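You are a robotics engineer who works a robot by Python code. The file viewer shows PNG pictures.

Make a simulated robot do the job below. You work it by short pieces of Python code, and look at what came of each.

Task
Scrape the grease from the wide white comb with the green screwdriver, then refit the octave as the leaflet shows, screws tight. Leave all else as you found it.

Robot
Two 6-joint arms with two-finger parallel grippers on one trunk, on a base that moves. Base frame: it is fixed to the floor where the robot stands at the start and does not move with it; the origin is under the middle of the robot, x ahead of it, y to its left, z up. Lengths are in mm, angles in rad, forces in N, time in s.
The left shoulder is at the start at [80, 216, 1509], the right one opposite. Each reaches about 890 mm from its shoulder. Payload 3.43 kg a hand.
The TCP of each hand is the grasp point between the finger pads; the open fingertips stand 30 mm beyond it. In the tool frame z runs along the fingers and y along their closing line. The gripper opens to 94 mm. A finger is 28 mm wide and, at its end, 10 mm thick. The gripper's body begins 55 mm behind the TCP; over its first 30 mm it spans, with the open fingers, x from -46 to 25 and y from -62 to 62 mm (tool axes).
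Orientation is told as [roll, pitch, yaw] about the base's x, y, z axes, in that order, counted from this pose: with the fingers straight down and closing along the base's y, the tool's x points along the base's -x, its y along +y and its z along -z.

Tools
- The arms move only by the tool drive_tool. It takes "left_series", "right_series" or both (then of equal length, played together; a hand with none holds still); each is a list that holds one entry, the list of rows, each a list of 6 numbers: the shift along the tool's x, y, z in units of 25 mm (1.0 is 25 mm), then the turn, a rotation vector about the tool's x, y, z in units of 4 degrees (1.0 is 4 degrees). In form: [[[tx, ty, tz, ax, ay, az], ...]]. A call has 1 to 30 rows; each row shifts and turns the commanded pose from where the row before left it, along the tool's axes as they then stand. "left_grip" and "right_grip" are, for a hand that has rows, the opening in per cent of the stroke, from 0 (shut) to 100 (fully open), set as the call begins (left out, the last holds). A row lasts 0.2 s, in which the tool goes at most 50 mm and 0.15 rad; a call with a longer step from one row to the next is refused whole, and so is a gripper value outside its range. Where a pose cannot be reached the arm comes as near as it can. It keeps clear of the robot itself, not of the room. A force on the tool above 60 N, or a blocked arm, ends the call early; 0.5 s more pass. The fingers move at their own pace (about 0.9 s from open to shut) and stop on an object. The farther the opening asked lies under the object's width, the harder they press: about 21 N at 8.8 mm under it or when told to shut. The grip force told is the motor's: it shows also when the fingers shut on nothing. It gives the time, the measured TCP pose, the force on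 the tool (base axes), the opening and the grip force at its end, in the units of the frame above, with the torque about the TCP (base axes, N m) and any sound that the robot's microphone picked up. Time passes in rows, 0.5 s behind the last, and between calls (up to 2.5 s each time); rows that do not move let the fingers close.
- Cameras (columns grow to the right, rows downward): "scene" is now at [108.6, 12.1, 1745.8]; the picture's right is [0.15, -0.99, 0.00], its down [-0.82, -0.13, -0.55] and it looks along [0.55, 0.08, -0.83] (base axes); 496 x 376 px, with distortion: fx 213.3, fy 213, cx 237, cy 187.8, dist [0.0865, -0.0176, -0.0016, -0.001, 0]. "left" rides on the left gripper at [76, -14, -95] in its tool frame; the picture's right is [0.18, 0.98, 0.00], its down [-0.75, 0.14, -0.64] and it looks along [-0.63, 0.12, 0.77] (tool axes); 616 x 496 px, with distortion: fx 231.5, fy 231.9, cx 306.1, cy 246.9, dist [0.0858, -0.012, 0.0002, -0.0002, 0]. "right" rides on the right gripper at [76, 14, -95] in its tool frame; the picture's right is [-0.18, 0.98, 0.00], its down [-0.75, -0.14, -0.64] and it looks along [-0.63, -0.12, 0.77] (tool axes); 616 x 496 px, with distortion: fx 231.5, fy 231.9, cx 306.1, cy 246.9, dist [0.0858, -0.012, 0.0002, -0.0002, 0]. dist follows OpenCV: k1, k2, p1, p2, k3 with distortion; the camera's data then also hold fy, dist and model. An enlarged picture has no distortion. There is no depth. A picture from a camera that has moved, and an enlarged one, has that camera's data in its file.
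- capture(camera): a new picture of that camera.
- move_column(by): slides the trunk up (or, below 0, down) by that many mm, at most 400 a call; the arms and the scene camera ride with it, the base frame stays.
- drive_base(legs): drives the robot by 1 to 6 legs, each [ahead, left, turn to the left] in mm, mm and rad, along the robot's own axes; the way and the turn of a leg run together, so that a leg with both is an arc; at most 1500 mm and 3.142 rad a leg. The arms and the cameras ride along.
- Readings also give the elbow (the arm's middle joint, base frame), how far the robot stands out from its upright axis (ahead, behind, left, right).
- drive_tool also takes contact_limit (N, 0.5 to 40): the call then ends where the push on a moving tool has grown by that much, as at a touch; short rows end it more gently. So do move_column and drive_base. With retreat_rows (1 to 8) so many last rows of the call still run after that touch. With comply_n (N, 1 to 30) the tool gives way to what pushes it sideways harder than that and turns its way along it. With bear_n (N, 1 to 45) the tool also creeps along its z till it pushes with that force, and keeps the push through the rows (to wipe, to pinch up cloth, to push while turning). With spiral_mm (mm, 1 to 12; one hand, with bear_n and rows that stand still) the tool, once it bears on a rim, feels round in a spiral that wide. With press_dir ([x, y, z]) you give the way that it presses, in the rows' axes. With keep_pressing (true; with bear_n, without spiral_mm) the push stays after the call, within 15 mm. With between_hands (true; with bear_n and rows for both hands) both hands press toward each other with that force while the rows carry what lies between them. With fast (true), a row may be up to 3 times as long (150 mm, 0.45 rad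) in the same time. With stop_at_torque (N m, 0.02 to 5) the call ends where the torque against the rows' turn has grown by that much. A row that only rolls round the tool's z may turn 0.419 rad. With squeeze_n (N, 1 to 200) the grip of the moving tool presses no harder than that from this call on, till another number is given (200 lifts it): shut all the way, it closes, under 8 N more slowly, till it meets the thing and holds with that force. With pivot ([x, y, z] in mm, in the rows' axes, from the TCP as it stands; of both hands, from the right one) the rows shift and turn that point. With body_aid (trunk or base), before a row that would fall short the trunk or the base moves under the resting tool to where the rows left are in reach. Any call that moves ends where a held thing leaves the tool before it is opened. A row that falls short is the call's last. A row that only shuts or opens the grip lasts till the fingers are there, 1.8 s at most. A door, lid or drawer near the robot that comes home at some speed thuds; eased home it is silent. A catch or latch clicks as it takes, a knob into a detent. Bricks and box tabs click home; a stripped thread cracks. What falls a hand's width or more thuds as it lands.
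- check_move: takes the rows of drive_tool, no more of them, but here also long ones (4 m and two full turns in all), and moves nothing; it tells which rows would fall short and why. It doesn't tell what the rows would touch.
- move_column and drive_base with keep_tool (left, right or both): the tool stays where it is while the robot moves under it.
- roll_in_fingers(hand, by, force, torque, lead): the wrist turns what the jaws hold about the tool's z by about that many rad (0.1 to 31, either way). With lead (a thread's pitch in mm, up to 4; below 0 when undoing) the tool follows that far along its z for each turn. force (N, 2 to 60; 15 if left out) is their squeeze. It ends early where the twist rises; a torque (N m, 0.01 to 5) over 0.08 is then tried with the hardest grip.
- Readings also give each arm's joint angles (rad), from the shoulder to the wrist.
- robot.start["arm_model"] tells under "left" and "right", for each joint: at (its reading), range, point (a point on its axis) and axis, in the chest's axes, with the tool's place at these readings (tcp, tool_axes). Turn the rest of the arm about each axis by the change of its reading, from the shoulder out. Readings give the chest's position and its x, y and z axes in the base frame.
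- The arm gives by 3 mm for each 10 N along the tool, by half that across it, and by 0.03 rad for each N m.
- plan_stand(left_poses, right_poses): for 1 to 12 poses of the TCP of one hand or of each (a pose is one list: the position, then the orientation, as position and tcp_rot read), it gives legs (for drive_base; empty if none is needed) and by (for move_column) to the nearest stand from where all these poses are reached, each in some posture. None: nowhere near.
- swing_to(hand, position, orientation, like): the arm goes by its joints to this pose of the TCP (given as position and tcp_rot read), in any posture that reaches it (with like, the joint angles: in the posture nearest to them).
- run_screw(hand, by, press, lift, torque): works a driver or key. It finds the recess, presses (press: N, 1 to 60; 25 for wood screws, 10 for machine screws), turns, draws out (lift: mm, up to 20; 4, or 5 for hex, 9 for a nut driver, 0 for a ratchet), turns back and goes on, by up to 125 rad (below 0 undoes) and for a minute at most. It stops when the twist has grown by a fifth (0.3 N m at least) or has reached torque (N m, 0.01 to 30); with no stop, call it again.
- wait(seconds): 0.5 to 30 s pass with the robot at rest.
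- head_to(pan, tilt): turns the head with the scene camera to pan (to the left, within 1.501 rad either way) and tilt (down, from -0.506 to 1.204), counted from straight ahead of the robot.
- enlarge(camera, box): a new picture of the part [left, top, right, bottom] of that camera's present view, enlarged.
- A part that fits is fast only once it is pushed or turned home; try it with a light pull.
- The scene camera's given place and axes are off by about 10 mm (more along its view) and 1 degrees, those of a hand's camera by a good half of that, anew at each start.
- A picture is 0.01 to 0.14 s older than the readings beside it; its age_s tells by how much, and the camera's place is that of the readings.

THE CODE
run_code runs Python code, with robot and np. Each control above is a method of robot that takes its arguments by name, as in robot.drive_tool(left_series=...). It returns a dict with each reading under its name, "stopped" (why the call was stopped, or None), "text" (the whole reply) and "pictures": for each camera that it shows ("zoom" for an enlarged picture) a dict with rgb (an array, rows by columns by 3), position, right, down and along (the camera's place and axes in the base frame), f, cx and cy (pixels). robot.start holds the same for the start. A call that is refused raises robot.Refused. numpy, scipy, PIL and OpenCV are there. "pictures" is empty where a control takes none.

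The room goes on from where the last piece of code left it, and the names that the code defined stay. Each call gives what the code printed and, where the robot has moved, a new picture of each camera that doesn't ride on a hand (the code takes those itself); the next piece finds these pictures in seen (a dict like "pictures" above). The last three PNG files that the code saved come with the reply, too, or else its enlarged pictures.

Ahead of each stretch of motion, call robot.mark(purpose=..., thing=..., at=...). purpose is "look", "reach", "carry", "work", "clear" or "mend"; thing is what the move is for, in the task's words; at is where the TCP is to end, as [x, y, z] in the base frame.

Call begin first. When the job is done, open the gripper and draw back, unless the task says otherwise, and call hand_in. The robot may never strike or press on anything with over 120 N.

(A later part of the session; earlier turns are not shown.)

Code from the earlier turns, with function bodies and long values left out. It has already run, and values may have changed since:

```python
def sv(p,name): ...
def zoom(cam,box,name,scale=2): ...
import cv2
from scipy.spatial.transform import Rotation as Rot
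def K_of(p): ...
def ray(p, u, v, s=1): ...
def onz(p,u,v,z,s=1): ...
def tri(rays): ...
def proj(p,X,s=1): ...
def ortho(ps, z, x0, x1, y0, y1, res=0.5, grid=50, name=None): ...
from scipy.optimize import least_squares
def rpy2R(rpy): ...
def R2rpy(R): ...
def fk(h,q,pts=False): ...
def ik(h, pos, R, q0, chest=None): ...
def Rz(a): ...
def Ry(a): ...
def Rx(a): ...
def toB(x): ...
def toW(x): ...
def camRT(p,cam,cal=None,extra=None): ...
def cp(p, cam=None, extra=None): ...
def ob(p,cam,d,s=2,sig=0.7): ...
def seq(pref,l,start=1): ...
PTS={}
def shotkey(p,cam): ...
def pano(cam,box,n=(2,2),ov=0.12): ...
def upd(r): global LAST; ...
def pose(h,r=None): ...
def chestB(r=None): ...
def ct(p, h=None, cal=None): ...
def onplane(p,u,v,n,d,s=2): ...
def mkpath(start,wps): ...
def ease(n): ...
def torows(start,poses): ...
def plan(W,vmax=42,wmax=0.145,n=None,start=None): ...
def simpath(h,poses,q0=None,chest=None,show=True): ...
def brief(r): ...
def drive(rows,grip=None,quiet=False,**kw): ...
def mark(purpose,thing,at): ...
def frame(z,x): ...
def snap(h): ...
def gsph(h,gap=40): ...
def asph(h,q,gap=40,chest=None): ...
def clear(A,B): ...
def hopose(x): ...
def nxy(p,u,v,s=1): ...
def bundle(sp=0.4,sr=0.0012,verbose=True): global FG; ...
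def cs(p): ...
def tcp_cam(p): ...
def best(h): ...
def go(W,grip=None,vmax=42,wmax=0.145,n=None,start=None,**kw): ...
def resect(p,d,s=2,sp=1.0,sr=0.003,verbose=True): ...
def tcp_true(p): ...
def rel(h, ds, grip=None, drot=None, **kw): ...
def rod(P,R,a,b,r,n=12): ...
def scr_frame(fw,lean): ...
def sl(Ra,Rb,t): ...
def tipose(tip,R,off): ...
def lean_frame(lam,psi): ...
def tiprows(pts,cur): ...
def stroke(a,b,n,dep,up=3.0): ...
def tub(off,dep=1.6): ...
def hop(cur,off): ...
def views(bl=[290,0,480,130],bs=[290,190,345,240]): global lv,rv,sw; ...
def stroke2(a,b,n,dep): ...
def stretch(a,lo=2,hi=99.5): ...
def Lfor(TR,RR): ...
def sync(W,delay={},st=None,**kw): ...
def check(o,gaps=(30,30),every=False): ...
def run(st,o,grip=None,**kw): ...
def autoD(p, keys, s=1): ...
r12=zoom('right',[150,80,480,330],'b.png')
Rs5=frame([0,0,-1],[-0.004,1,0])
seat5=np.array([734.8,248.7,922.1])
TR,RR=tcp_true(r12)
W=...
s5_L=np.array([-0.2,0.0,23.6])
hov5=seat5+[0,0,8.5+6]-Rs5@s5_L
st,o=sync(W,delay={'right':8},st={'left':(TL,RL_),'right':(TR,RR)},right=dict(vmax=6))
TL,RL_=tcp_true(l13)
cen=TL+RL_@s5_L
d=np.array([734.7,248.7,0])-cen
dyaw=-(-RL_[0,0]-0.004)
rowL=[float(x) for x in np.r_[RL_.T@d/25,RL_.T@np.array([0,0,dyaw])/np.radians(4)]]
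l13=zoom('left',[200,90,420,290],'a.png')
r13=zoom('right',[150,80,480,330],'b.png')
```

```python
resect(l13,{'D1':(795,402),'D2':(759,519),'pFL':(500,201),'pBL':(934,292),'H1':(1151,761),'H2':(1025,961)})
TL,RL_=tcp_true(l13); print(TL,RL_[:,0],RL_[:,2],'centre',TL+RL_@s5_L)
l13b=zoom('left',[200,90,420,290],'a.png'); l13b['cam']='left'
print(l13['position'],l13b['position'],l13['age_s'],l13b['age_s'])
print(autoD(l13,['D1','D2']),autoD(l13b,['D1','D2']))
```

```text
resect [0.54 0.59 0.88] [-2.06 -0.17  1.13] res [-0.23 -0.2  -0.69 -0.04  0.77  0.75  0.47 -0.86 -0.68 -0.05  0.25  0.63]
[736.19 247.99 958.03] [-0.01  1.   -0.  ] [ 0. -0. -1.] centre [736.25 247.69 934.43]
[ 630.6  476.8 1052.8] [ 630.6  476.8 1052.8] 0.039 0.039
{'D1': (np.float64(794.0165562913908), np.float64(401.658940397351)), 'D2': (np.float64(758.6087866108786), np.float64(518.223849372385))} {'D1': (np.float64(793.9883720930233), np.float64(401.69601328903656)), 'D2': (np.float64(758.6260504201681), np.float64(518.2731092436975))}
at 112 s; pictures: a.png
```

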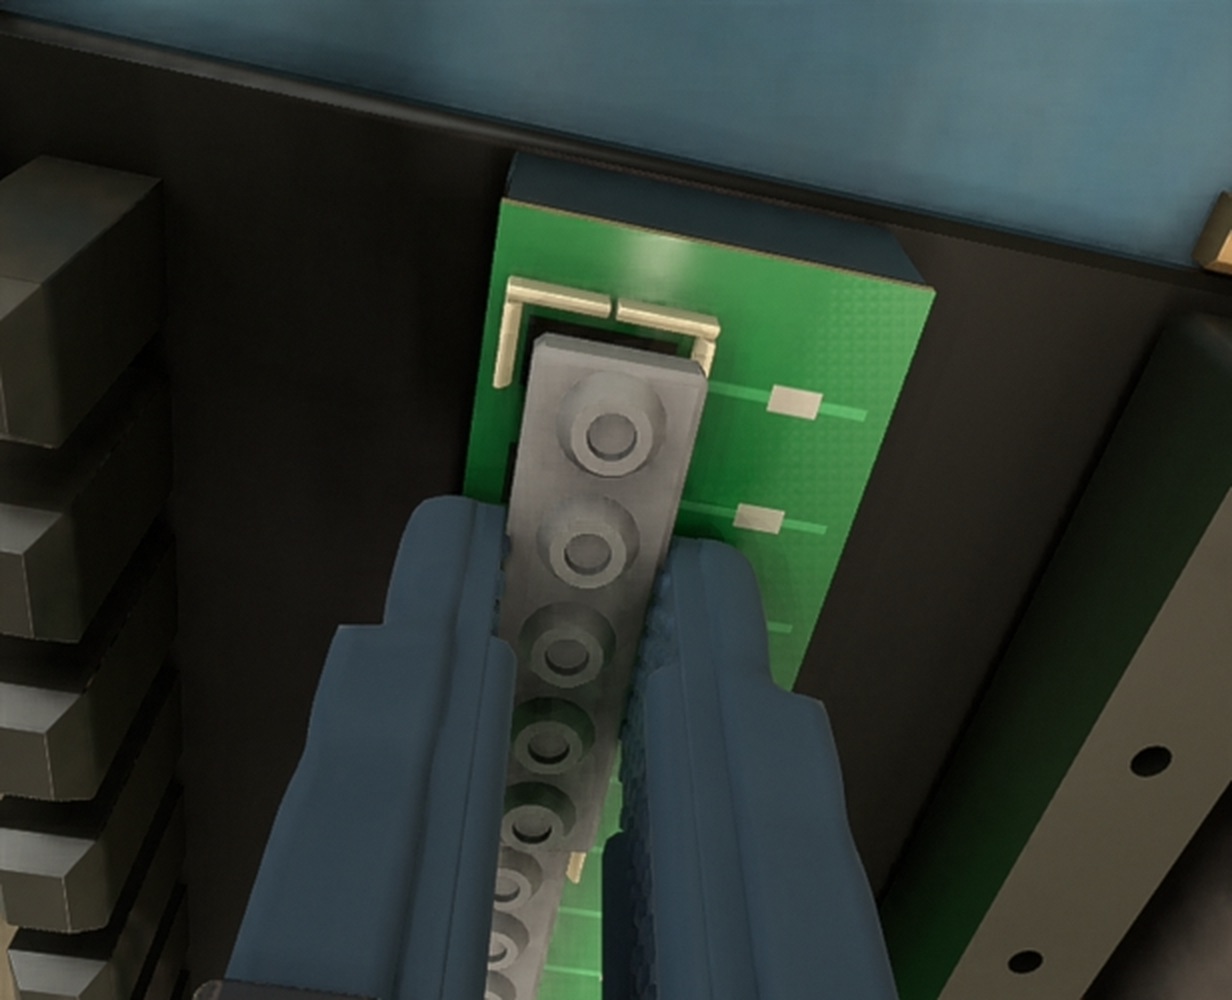

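```python
r=rel('left',[[-1.5,0.9,-0.3],[0,0,0]])
l13=zoom('left',[200,90,420,290],'a.png'); l13['cam']='left'
def autoH(p,keys,rad=4.5,dark=True):
    out={}; g=p['rgb'].astype(float).sum(2); q=cp(p)
    for k in keys:
        c=proj(q,PTS[k])[0]; R_=max(np.linalg.norm(proj(q,PTS[k]+d)[0]-c) for d in([rad,0,0],[0,rad,0]))*1.5
        yy,xx=np.mgrid[:g.shape[0],:g.shape[1]]; w=((xx-c[0])**2+(yy-c[1])**2<R_**2)
        if w.sum()<10: continue
        th_=(np.percentile(g[w],3)+np.median(g[w]))/2
        n,lab,stt,cen=cv2.connectedComponentsWithStats((w&(g<th_)).astype(np.uint8))
        if n<2: continue
        i=1+np.argmax(stt[1:,4]); out[k]=tuple((cen[i]+0.5)*2-0.5)
    return out
dd={**autoD(l13,['D1','D2']),**autoH(l13,['H1','H2'])}; print(dd)
resect(l13,dd)
TL,RL_=tcp_true(l13); print(TL,RL_[:,0],RL_[:,2],'centre',TL+RL_@s5_L)
```

```text
t=112.8 stopped=None
 L P=[735.  249.4 957.2] z=[0.004, -0.004, -1.0] x=[-0.008, 1.0, -0.004] gap=16.8 gf=20.7 F=[ 0.3  0.4 -0.3] M=[ 0.02 -0.02  0.  ]
 R P=[897.1 -11.6 949.1] z=[0.004, 0.001, -1.0] x=[-1.0, -0.001, -0.004] gap=11.1 gf=20.8 F=[-0.1  0.4 -0.1] M=[0.   0.02 0.03]
 left joints allow a turn about the tool's z of: [1.745, -4.189]
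  at [735.53 249.18 957.79]
{'D1': (np.float64(801.9372881355932), np.float64(418.2559322033898)), 'D2': (np.float64(765.9309623430962), np.float64(532.968619246862)), 'H1': (np.float64(1155.5782608695652), np.float64(772.8826086956522)), 'H2': (np.float64(1030.0277777777778), np.float64(970.8888888888889))}
resect [-0.65 -0.51 -0.25] [-0.13 -1.49  0.85] res [ 0.4  -0.44 -0.16  0.11 -0.6  -0.16  0.2   0.53]
[734.85 249.45 957.93] [-0.01  1.   -0.  ] [ 0. -0. -1.] centre [734.87 249.23 934.33]
at 113 s; pictures: scene, a.png
```

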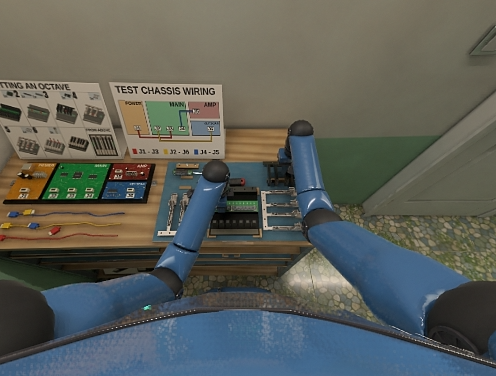

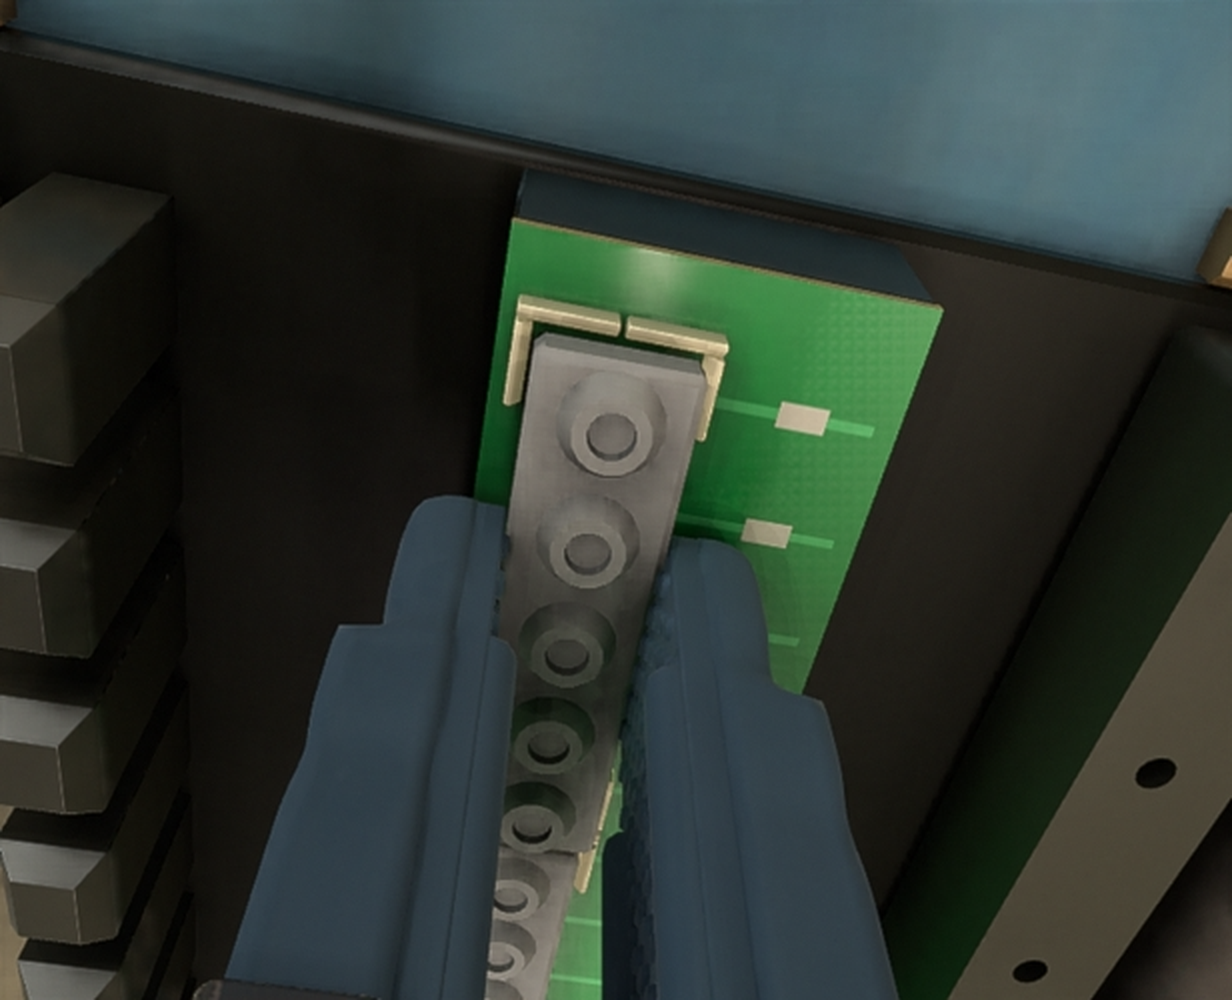

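```python
r=rel('left',[[-0.1,-0.3,-1.3],[0,0,-1.3],[0,0,-1.2],[0,0,-1.0],[0,0,-0.8]],contact_limit=5)
l13=zoom('left',[200,90,420,290],'a.png'); l13['cam']='left'
```

```text
t=114.1 stopped=None
 L P=[733.4 248.9 951.9] z=[0.003, -0.001, -1.0] x=[0.001, 1.0, -0.001] gap=16.8 gf=21.1 F=[-1.2 -3.5  1.9] M=[ 0.03 -0.03  0.04]
 R P=[896.6 -12.3 949.4] z=[0.004, 0.001, -1.0] x=[-1.0, -0.001, -0.004] gap=11.1 gf=20.9 F=[ 0.2 -0.1  0.4] M=[ 0.03 -0.01 -0.03]
 left joints allow a turn about the tool's z of: [1.745, -4.189] / heard: snap
  at [734.96 249.43 953.7 ]
at 114 s; pictures: scene, a.png
```

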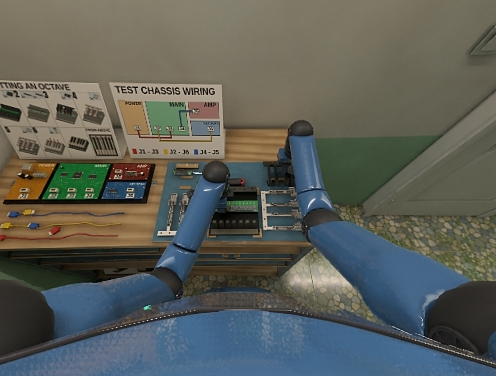

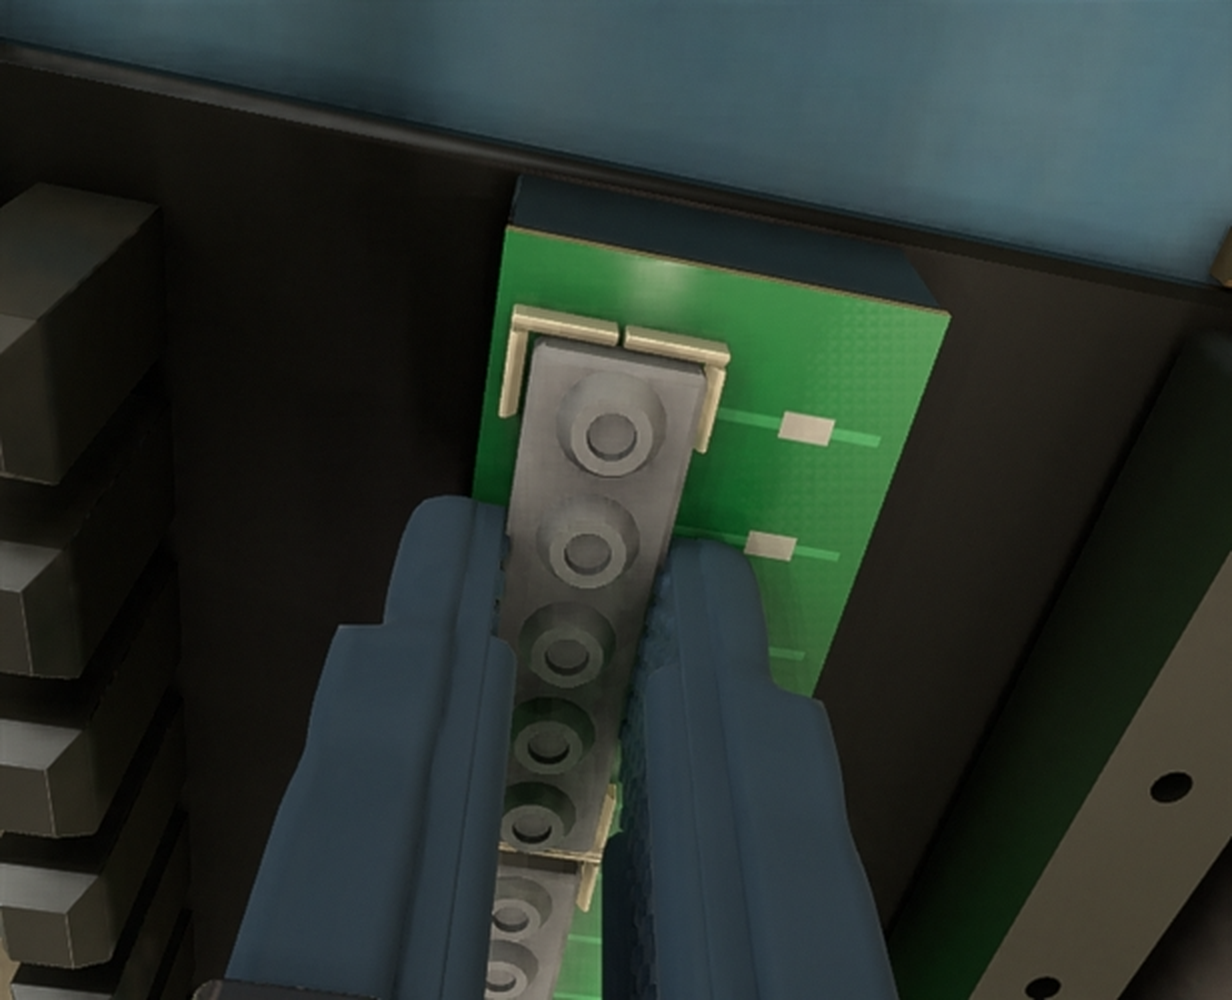

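```python
KM={k:PTS[k].copy() for k in['K1','K2','K3','K4','K5']+['k%d%s'%(i,s) for i in range(1,6) for s in'ab']}
KM['sLF']=onz(cs(r12),990,586,915.6,2); KM['sLB']=onz(cs(r12),985,637,915.6,2); print(KM['sLF'],KM['sLB'])
print('spine thickness',onplane(cs(r12),984,575,[1,0,0],KM['sLF'][0]))
def fitpose(model,views,P0,R0_,sp=2.0,sr=0.02,c=None):
    # rigid pose X=P+R@m from pictures: views=[(pic,{name:(u,v)})], at scale 2
    c=np.mean([model[k] for v in views for k in v[1]],0) if c is None else c
    def PR(x):
        R=Rot.from_rotvec(x[3:]).as_matrix()@R0_; return P0+R0_@c+x[:3]-R@c,R
    def f(x):
        P,R=PR(x); o=[]
        for p,d in views:
            X=np.array([P+R@model[k] for k in d]); o.append((proj(p,X,2)-np.array(list(d.values()),float)).ravel()/(2*p['f']*0.0015))
        return np.r_[np.concatenate(o),x[:3]/sp,x[3:]/sr]
    s=least_squares(f,np.zeros(6),x_scale=[1,1,1,.01,.01,.01]); print('fit',s.x[:3],s.x[3:]*1000,'res',s.fun[:-6]); return PR(s.x)
TR,RR=best('right')
kv={'k1a':(1033,221),'k1b':(1101,209),'k2a':(783,268),'k2b':(847,257),'k3a':(444,330),'k3b':(503,320),'k4a':(237,368),'k4b':(293,358),'k5a':(41,405),'k5b':(96,395),'sLF':(1046,660),'sLB':(1035,717)}
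Pk,Rk_=fitpose(KM,[(ct(r13),kv)],-RR.T@TR,RR.T)
for k in['K1','K3','K5','k3a']: print(k,Pk+Rk_@KM[k])
print(Rk_)
```

```text
[948.56  79.32 915.6 ] [964.03  79.92 915.6 ]
spine thickness [948.56  79.42 911.27]
fit [0.16 0.17 1.01] [-2.59  8.14  1.28] res [ 0.58 -0.29 -0.2   0.8   0.16 -0.66 -0.69  0.36  0.56 -0.63 -0.24 -0.34
  0.79 -0.45 -0.41  0.22  1.41  0.5  -2.    0.4  -0.87  1.49  0.98 -1.35]
K1 [-58.3   78.65  35.39]
K3 [-58.42   8.6   35.08]
K5 [-58.61 -61.43  35.4 ]
k3a [44.96 -3.59  8.69]
[[-1.   -0.   -0.01]
 [-0.    1.   -0.  ]
 [ 0.01 -0.   -1.  ]]
at 114 s; pictures: none, as the robot has not moved
```

```python
print(PTS['P1'],PTS['P2'],PTS['H1'],PTS['H2'],PTS['H3'])
cyaw=0.003
HC=np.array([815.8,201.7,928.2]); EV=np.array([-cyaw,1,0.]); 
def tool_for(h1,h5,front,ztop,pitch=0.0):
    # tool pose that puts the end holes (tool axes) on the pins' line at height ztop; front: a point lying level with the holes
    ey=(h1-h5)/np.linalg.norm(h1-h5); c=(h1+h5)/2; ex=c-front; ex-=ey*(ex@ey); ex/=np.linalg.norm(ex)
    A=np.stack([ex,ey,np.cross(ex,ey)],1); B=Rz(cyaw)@Ry(pitch); R=B@A.T
    return np.r_[HC[:2],ztop]-R@c,R
fk_=Pk+Rk_@np.array([853,-3,915.6])
hk1,hk5=Pk+Rk_@KM['K1'],Pk+Rk_@KM['K5']
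hovK=tool_for(hk1,hk5,fk_,951.0); print(hovK)
TL,RL_=best('left')
Rn=frame([0,0,-1],[-1,-0.005,0]); Lview=(np.array([728,385,1000.]),sl(RL_,Rn,0.4))
W={'left':[(TL+[0,0,25],RL_),(np.array([734,290,995.]),sl(RL_,Rn,0.1)),Lview],
   'right':[(TR+[0,0,30],RR),(np.array([840,25,994.]),hovK[1]),(np.array([768,120,995.]),hovK[1]),(hovK[0]+[0,-12,5],hovK[1]),hovK]}
st,o=sync(W,delay={'left':2,'right':2},st={'left':(TL,RL_),'right':(TR,RR)},right=dict(vmax=28))
o={h:v+[v[-1]]*2 for h,v in o.items()}
_=check(o)
print(np.array([p[0] for p in o['right']]))
```

```text
[815.47 271.68 944.35] [817.38 132.19 942.85] [815.58 241.64 928.  ] [815.84 201.58 928.07] [815.94 161.72 928.03]
(array([756.86, 193.05, 985.58]), array([[-1.  , -0.  ,  0.01],
       [-0.  ,  1.  , -0.  ],
       [-0.01, -0.  , -1.  ]]))
left rows 21 worst 8.7 max dq 0.1 end [-0.04  0.05  0.    2.    0.   -2.01 -0.9 ] | min [-0.39  0.05  0.    1.76  0.   -2.01 -1.18] max [-0.04  0.14  0.    2.    0.   -1.89 -0.9 ]
right rows 21 worst 0.0 max dq 0.11 end [-0.53  0.28  0.    1.66 -0.01 -1.93  0.52] | min [-0.53  0.23  0.    1.19 -0.01 -1.98  0.04] max [-0.04  0.52  0.    1.76  0.   -1.69  0.52]
clear [168, 168, 169, 181, 219, 240, 254, 253, 240, 220, 199, 178, 158, 138, 117, 95, 80, 71, 67, 67, 67]
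[[897.7  -11.38 948.83]
 [897.7  -11.38 948.83]
 [897.7  -11.38 955.38]
 [897.7  -11.38 967.82]
 [897.65 -11.34 979.42]
 [887.04  -5.5  986.5 ]
 [865.61   7.09 991.4 ]
 [844.13  21.61 993.82]
 [828.65  35.26 994.26]
 [813.3   50.43 994.54]
 [798.57  66.98 994.75]
 [785.42  84.55 994.89]
 [774.78 102.83 994.98]
 [767.57 121.46 995.  ]
 [762.25 141.58 994.41]
 [758.23 162.84 992.81]
 [756.9  178.41 990.96]
 [756.86 188.24 988.01]
 [756.86 193.05 985.58]
 [756.86 193.05 985.58]
 [756.86 193.05 985.58]]
at 114 s; pictures: none, as the robot has not moved
```

```python
Lview=(np.array([735,385,984.]),Lview[1])
W['left']=[(TL+[0,0,22],RL_),(np.array([735,290,984.]),sl(RL_,Rn,0.1)),Lview]
st,o=sync(W,delay={'left':2,'right':2},st={'left':(TL,RL_),'right':(TR,RR)},right=dict(vmax=28))
o={h:v+[v[-1]]*2 for h,v in o.items()}
_=check(o)
mark('carry','black comb',hovK[0]-[0,0,19])
r=run(st,o,grip={'left':26})
r14=zoom('right',[150,80,480,330],'b.png'); r14['cam']='right'
PL14=snap('left'); sv(PL14,'a.png')
s14=zoom('scene',[195,165,285,240],'c.png'); s14['cam']='scene'
```

```text
left rows 21 worst 0.0 max dq 0.1 end [-0.04  0.07  0.    1.93  0.   -2.   -0.9 ] | min [-0.39  0.07  0.    1.76  0.   -2.   -1.18] max [-0.04  0.14  0.    1.93  0.   -1.89 -0.9 ]
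right rows 21 worst 0.0 max dq 0.11 end [-0.53  0.28  0.    1.66 -0.01 -1.93  0.52] | min [-0.53  0.23  0.    1.19 -0.01 -1.98  0.04] max [-0.04  0.52  0.    1.76  0.   -1.69  0.52]
clear [168, 168, 169, 183, 221, 242, 256, 250, 237, 217, 196, 176, 155, 135, 115, 93, 78, 68, 63, 63, 63]
t=118.9 stopped=None
 L P=[734.9 387.1 982.2] z=[0.001, 0.005, -1.0] x=[-0.591, 0.806, 0.003] gap=25.8 gf=0.0 F=[-1.   0.6 -0.7] M=[ 0.02 -0.01 -0.02]
 R P=[756.1 193.9 988.5] z=[0.01, 0.001, -1.0] x=[-1.0, 0.003, -0.01] gap=11.1 gf=20.6 F=[0.8 0.6 0.1] M=[-0.06 -0.02  0.  ]
 left joints allow a turn about the tool's z of: [2.094, -3.84] / right joints allow a turn about the tool's z of: [2.443, -3.491]
  at left [735.55 387.33 983.48] err [ 0.55  2.33 -0.52] [0.006, -0.002, 0.003]
  at right [756.1  193.39 988.23] err [-0.77  0.35  2.65] [-0.0, 0.003, -0.003]
left mount by reading [ 76.26 -13.4  -96.53] by joints [ 77.14 -13.23 -95.13] rot [-1.26  1.38 -0.28] [-0.95  0.66 -3.08]
at 119 s; pictures: scene, b.png, a.png, c.png
```

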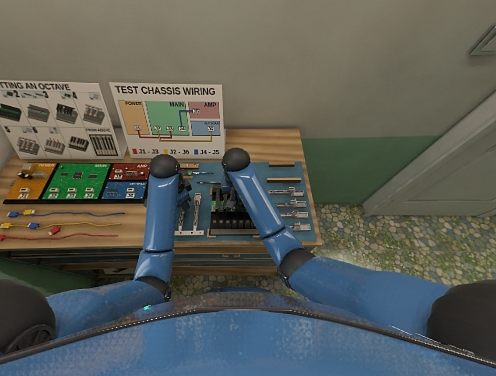

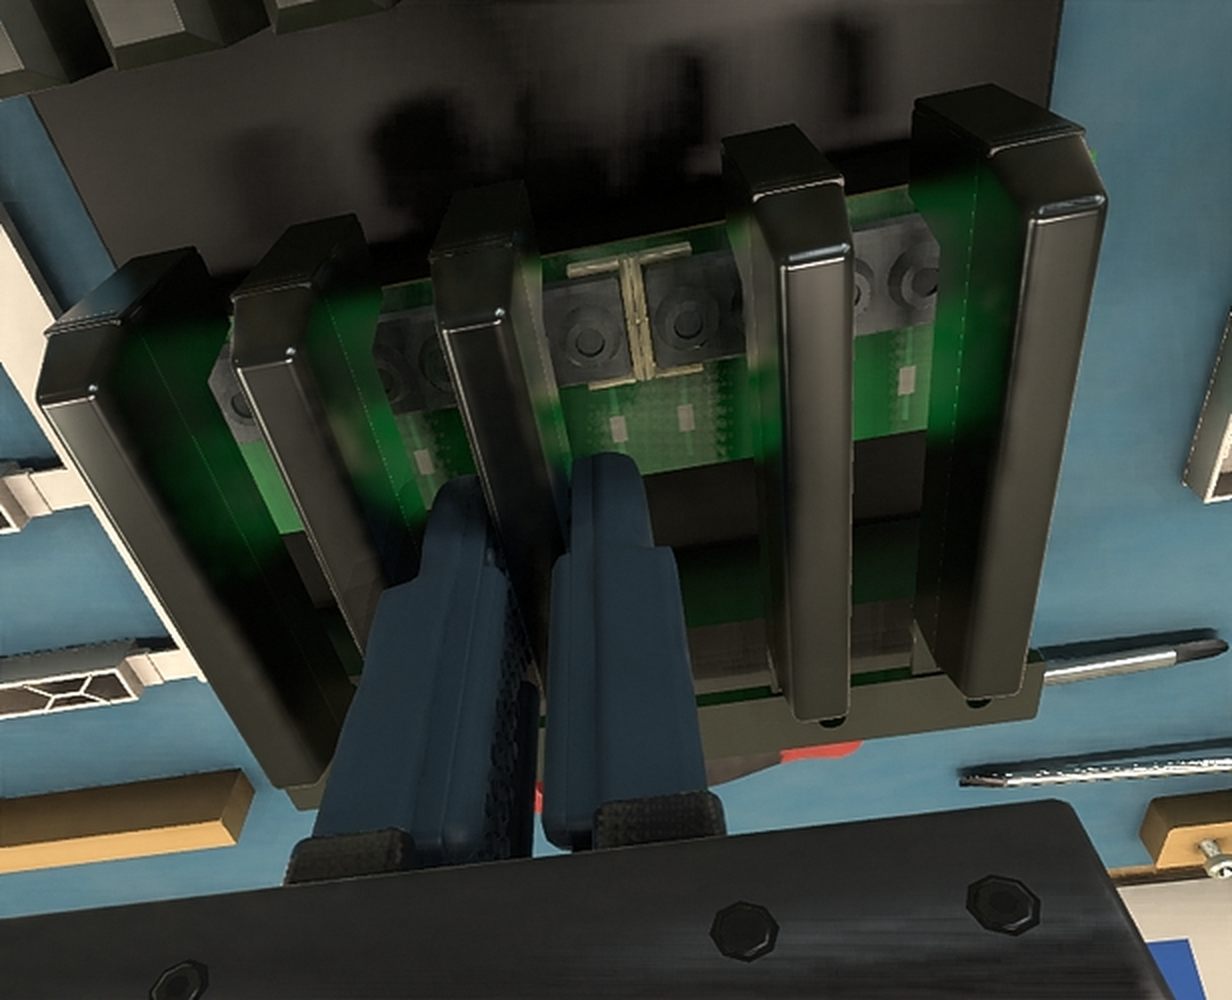

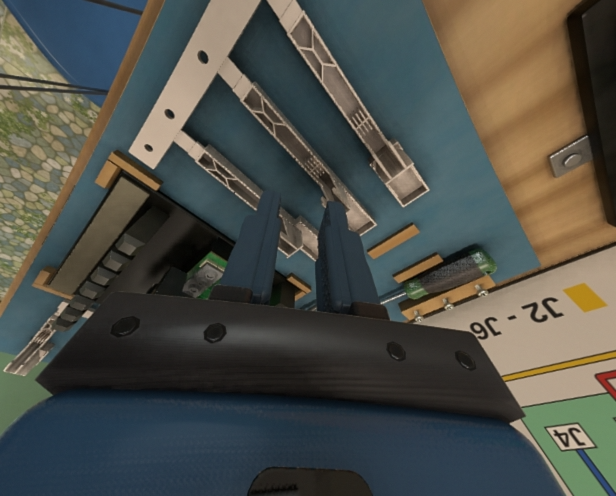

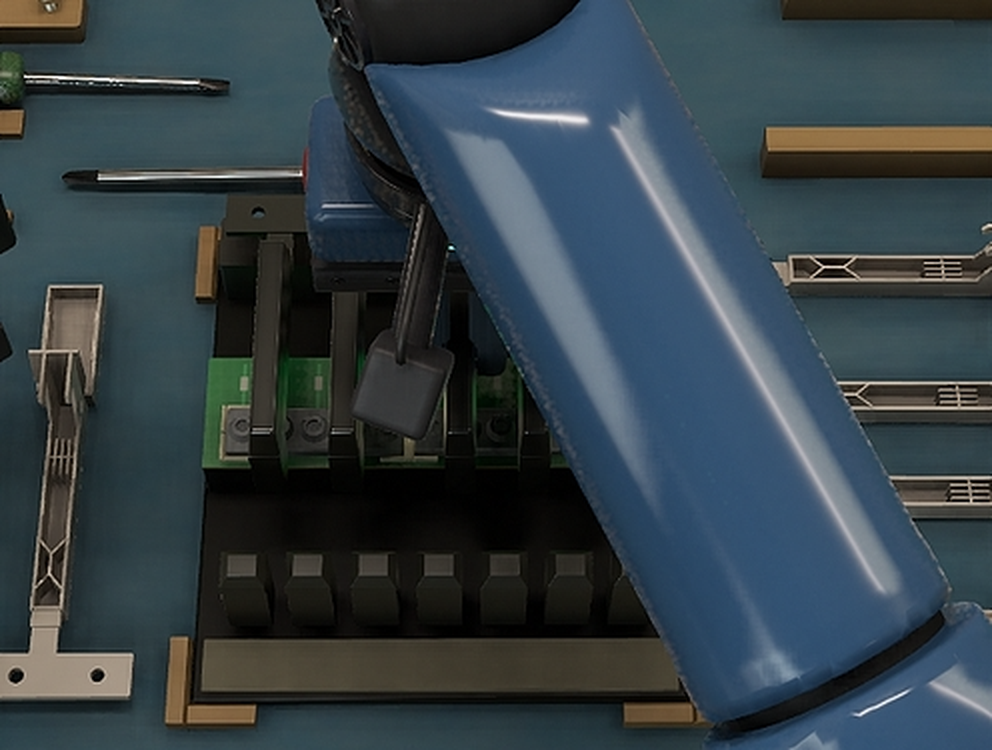

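```python
r14b=zoom('right',[150,0,480,130],'a.png'); r14b['cam']='right'
print({k:proj(cp(r14b),PTS[k],2)[0] for k in['g2','g3','g4','g5','g6','g7']})
resect(r14,{'D5':(686,417),'D6':(619,429),'D2':(906,381),'D9':(423,462),'rtip':(1228,646),'nh6':(1207,502),'S3':(1223,869)})
TR,RR=tcp_true(r14); print(TR,[TR+RR@h for h in(hk1,hk5,fk_)])
s14b=zoom('scene',[205,180,235,215],'b.png'); s14b['cam']='scene'
```

```text
{'g2': array([866.41,  77.19]), 'g3': array([671.65, 127.71]), 'g4': array([485.49, 173.27]), 'g5': array([306.62, 217.05]), 'g6': array([135.19, 257.89]), 'g7': array([-33.1 , 300.84])}
resect [ 0.58 -1.43  0.83] [-3.3  -0.25 -2.06] res [ 0.06  0.73 -0.23  0.26  1.35 -1.11  0.47 -0.13 -0.08 -1.34 -2.53 -0.34
  0.99  1.97]
[755.99 193.76 986.85] [array([814.81, 272.31, 952.1 ]), array([815.12, 132.23, 952.49]), array([711.32, 202.25, 952.21])]
at 119 s; pictures: a.png, b.png
```

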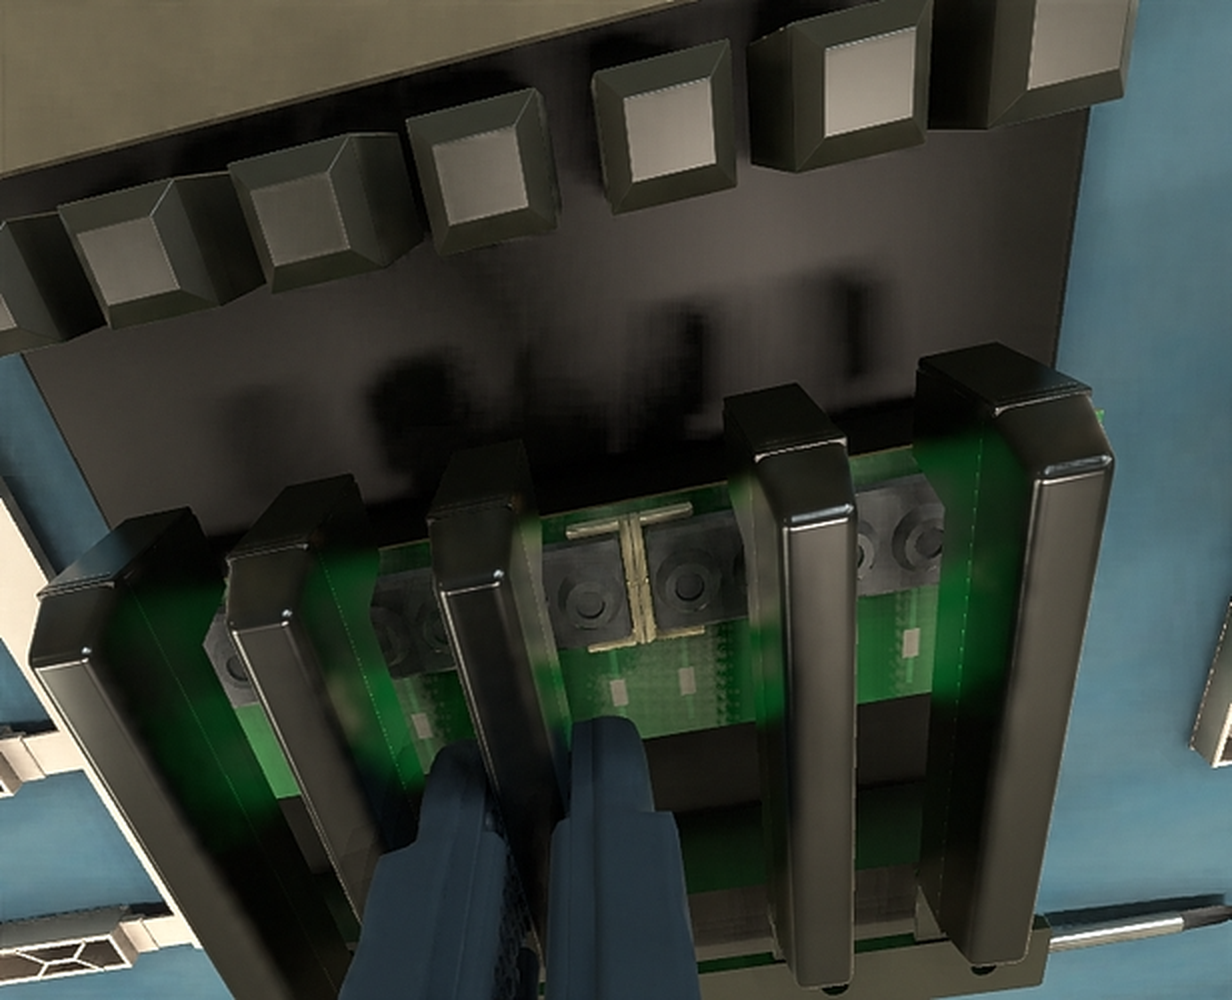

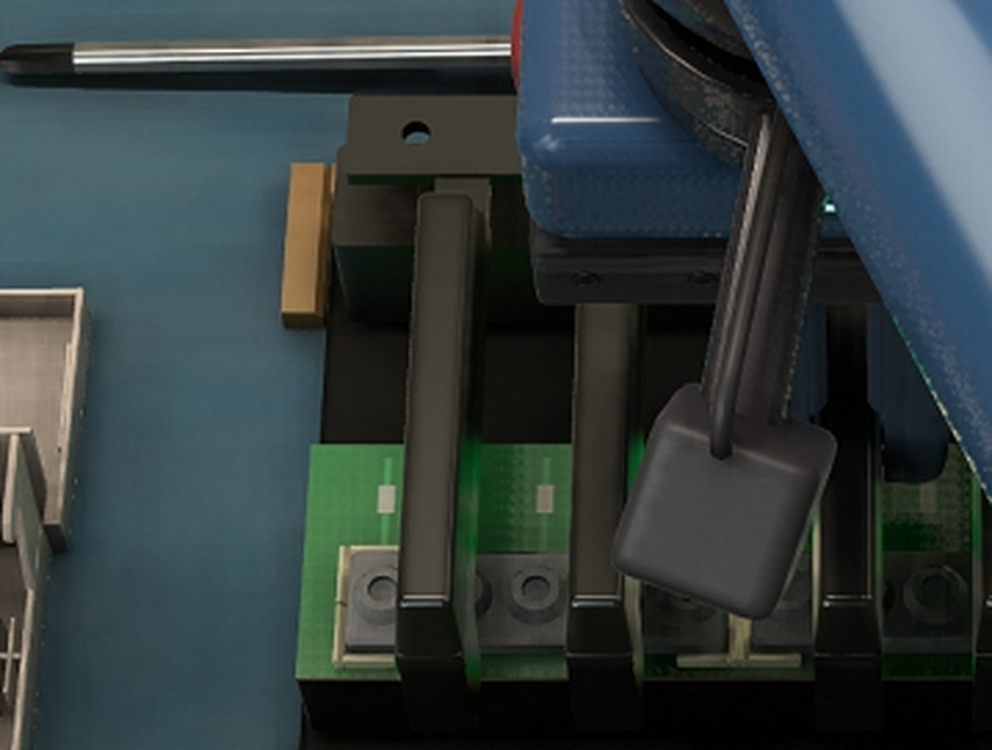

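```python
ob(r14,'right',{'D5':(686,417),'D6':(619,429),'D2':(906,381),'D9':(423,462),'rtip':(1228,646),'nh6':(1207,502)})
ob(r14b,'right',{'g2':(870,82),'g3':(670,129),'g4':(480,175),'g5':(301,219),'g6':(128,261)})
ob(s14b,'scene',{'D1':(386,499),'D3':(545,499),'D8':(927,497),'pBL':(311,444),'pFL':(295,680),'rtip':(0,61),'nh6':(84,289)})
ob(s14,'scene',{**seq('g',[(242,564),(308,564),(373,563),(439,563),(504,563),(570,563)]),'N4':(15,675),'N5':(97,675)})
sd=bundle(verbose=False)
for k in['g1','g2','g4','g6','H1','H2','H3','P1']: print(k,PTS[k])
TR,RR=tcp_true(r14); print(TR,[TR+RR@h for h in(hk1,hk5,fk_)])
print('scene K1',onz(cs(s14b),416,133,(TR+RR@hk1)[2],2), 'k1 front',onz(cs(s14b),423,603,(TR+RR@(Pk+Rk_@KM['k1a']))[2],2),TR+RR@(Pk+Rk_@(KM['k1a']+KM['k1b'])/2))
```

```text
g1 [669.55 270.25 955.45]
g2 [674.55 247.91 942.52]
g4 [674.77 201.02 941.72]
g6 [675.   153.87 941.61]
H1 [815.56 241.64 928.12]
H2 [815.83 201.59 928.18]
H3 [815.94 161.73 928.11]
P1 [815.44 271.64 944.52]
[756.07 193.52 987.16] [array([814.82, 272.08, 952.33]), array([815.02, 132.01, 952.48]), array([711.28, 202.11, 952.7 ])]
scene K1 [815.46 272.17 952.33] k1 front [710.24 263.26 977.79] [711.37 263.12 977.61]
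at 119 s; pictures: none, as the robot has not moved
```

```python
mark('carry','black comb',hovK[0]-[0,0,19])
ds=[[0.6,-0.4,-2],[0,0,-2],[0,0,-2],[0,0,-3],[0,0,-4],[0,0,-4],[0,0,-2.5],[0,0,-1.5],[0,0,-1.0]]
r=rel('right',ds,drot=[[0,0,0.002]]+[[0,0,0]]*8,contact_limit=5)
r15=zoom('right',[150,80,480,330],'a.png'); r15['cam']='right'
s15=zoom('scene',[205,180,235,215],'b.png'); s15['cam']='scene'
```

```text
t=120.9 stopped=None
 L P=[734.5 387.  982.4] z=[0.004, 0.004, -1.0] x=[-0.591, 0.806, 0.001] gap=25.8 gf=0.1 F=[ 0.1  0.2 -0.2] M=[-0.01  0.01 -0.02]
 R P=[756.5 192.6 967.4] z=[0.006, 0.002, -1.0] x=[-1.0, -0.002, -0.006] gap=11.1 gf=20.7 F=[-2.5  2.   1.7] M=[0.08 0.07 0.02]
 right joints allow a turn about the tool's z of: [2.443, -3.491]
  at [757.9  192.39 966.84]
at 121 s; pictures: scene, a.png, b.png
```

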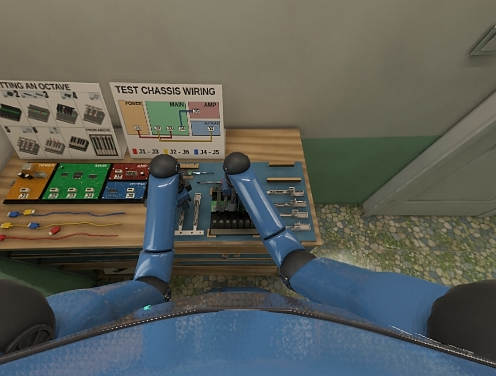

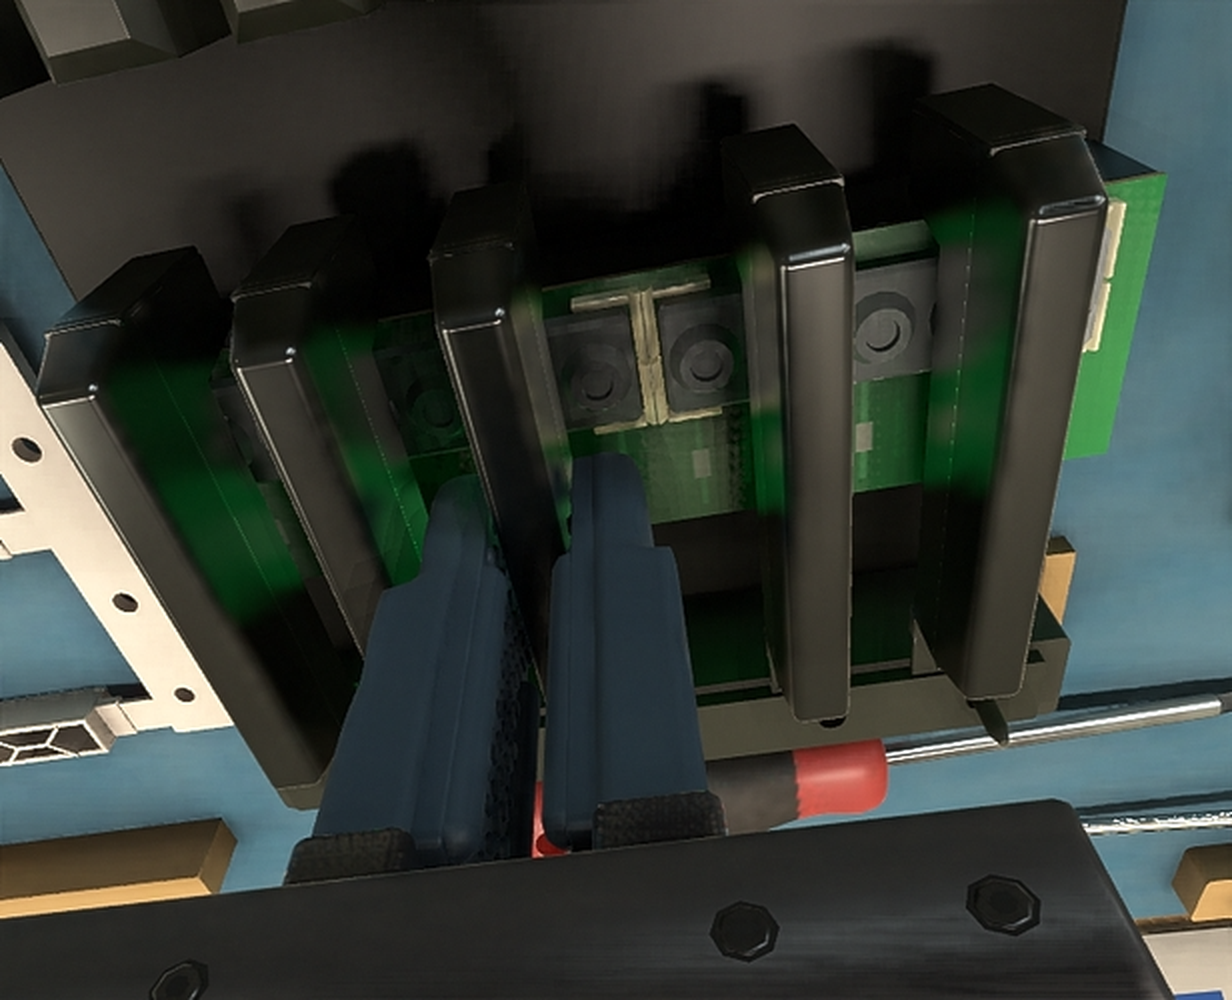

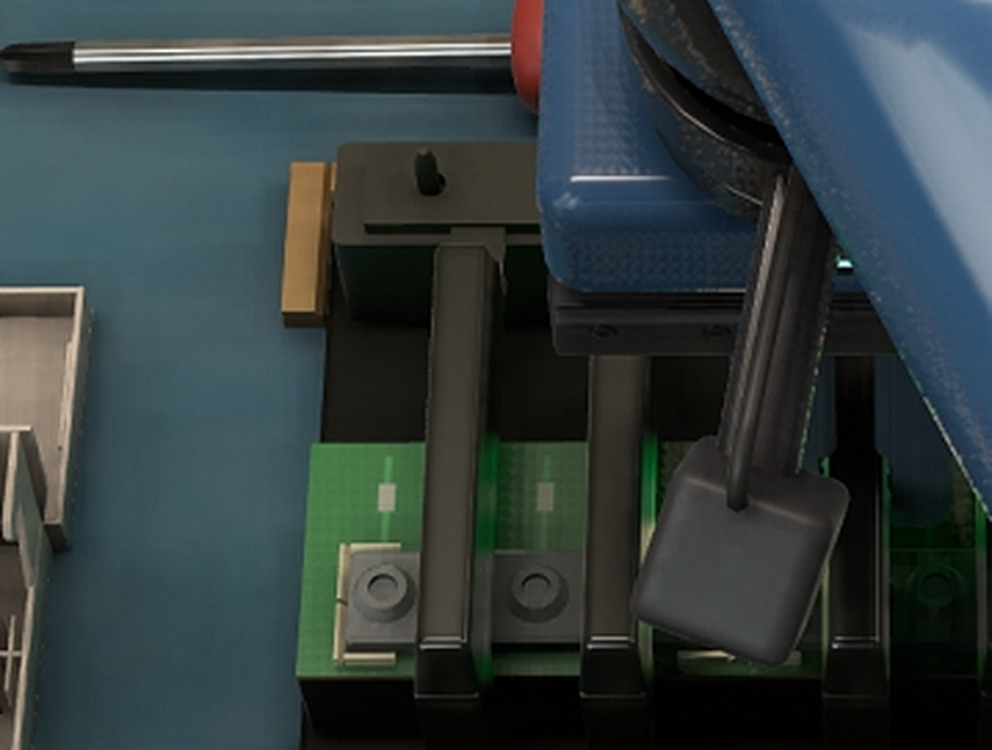

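```python
r=rel('right',[[-0.3,0.25,-0.8],[0,0,-0.8],[0,0,-0.8],[0,0,-0.8]],contact_limit=8)
r15=zoom('right',[150,80,480,330],'a.png'); r15['cam']='right'
s15=zoom('scene',[205,180,235,215],'b.png'); s15['cam']='scene'
```

```text
t=122.3 stopped=stopped in row 4 (right hand): the force on the tool changed by as much as was asked; the commanded pose now lies on the row's line, as far along as the tool got
 L P=[735.  388.3 982.7] z=[0.004, 0.004, -1.0] x=[-0.591, 0.806, 0.001] gap=25.8 gf=0.0 F=[ 1.  -0.  -0.4] M=[ 0.03 -0.02  0.01]
 R P=[756.5 192.7 967.3] z=[0.006, 0.0, -1.0] x=[-1.0, -0.002, -0.006] gap=11.1 gf=20.9 F=[-1.6  0.5  0.7] M=[0.01 0.03 0.01]
 right joints allow a turn about the tool's z of: [2.443, -3.491] / stopped in row 4 (right hand): the force on the tool changed by as much as was asked; the commanded pose now lies on the row's line, as far along as the tool got
  at [756.59 192.11 966.44]
at 122 s; pictures: scene, a.png, b.png
```

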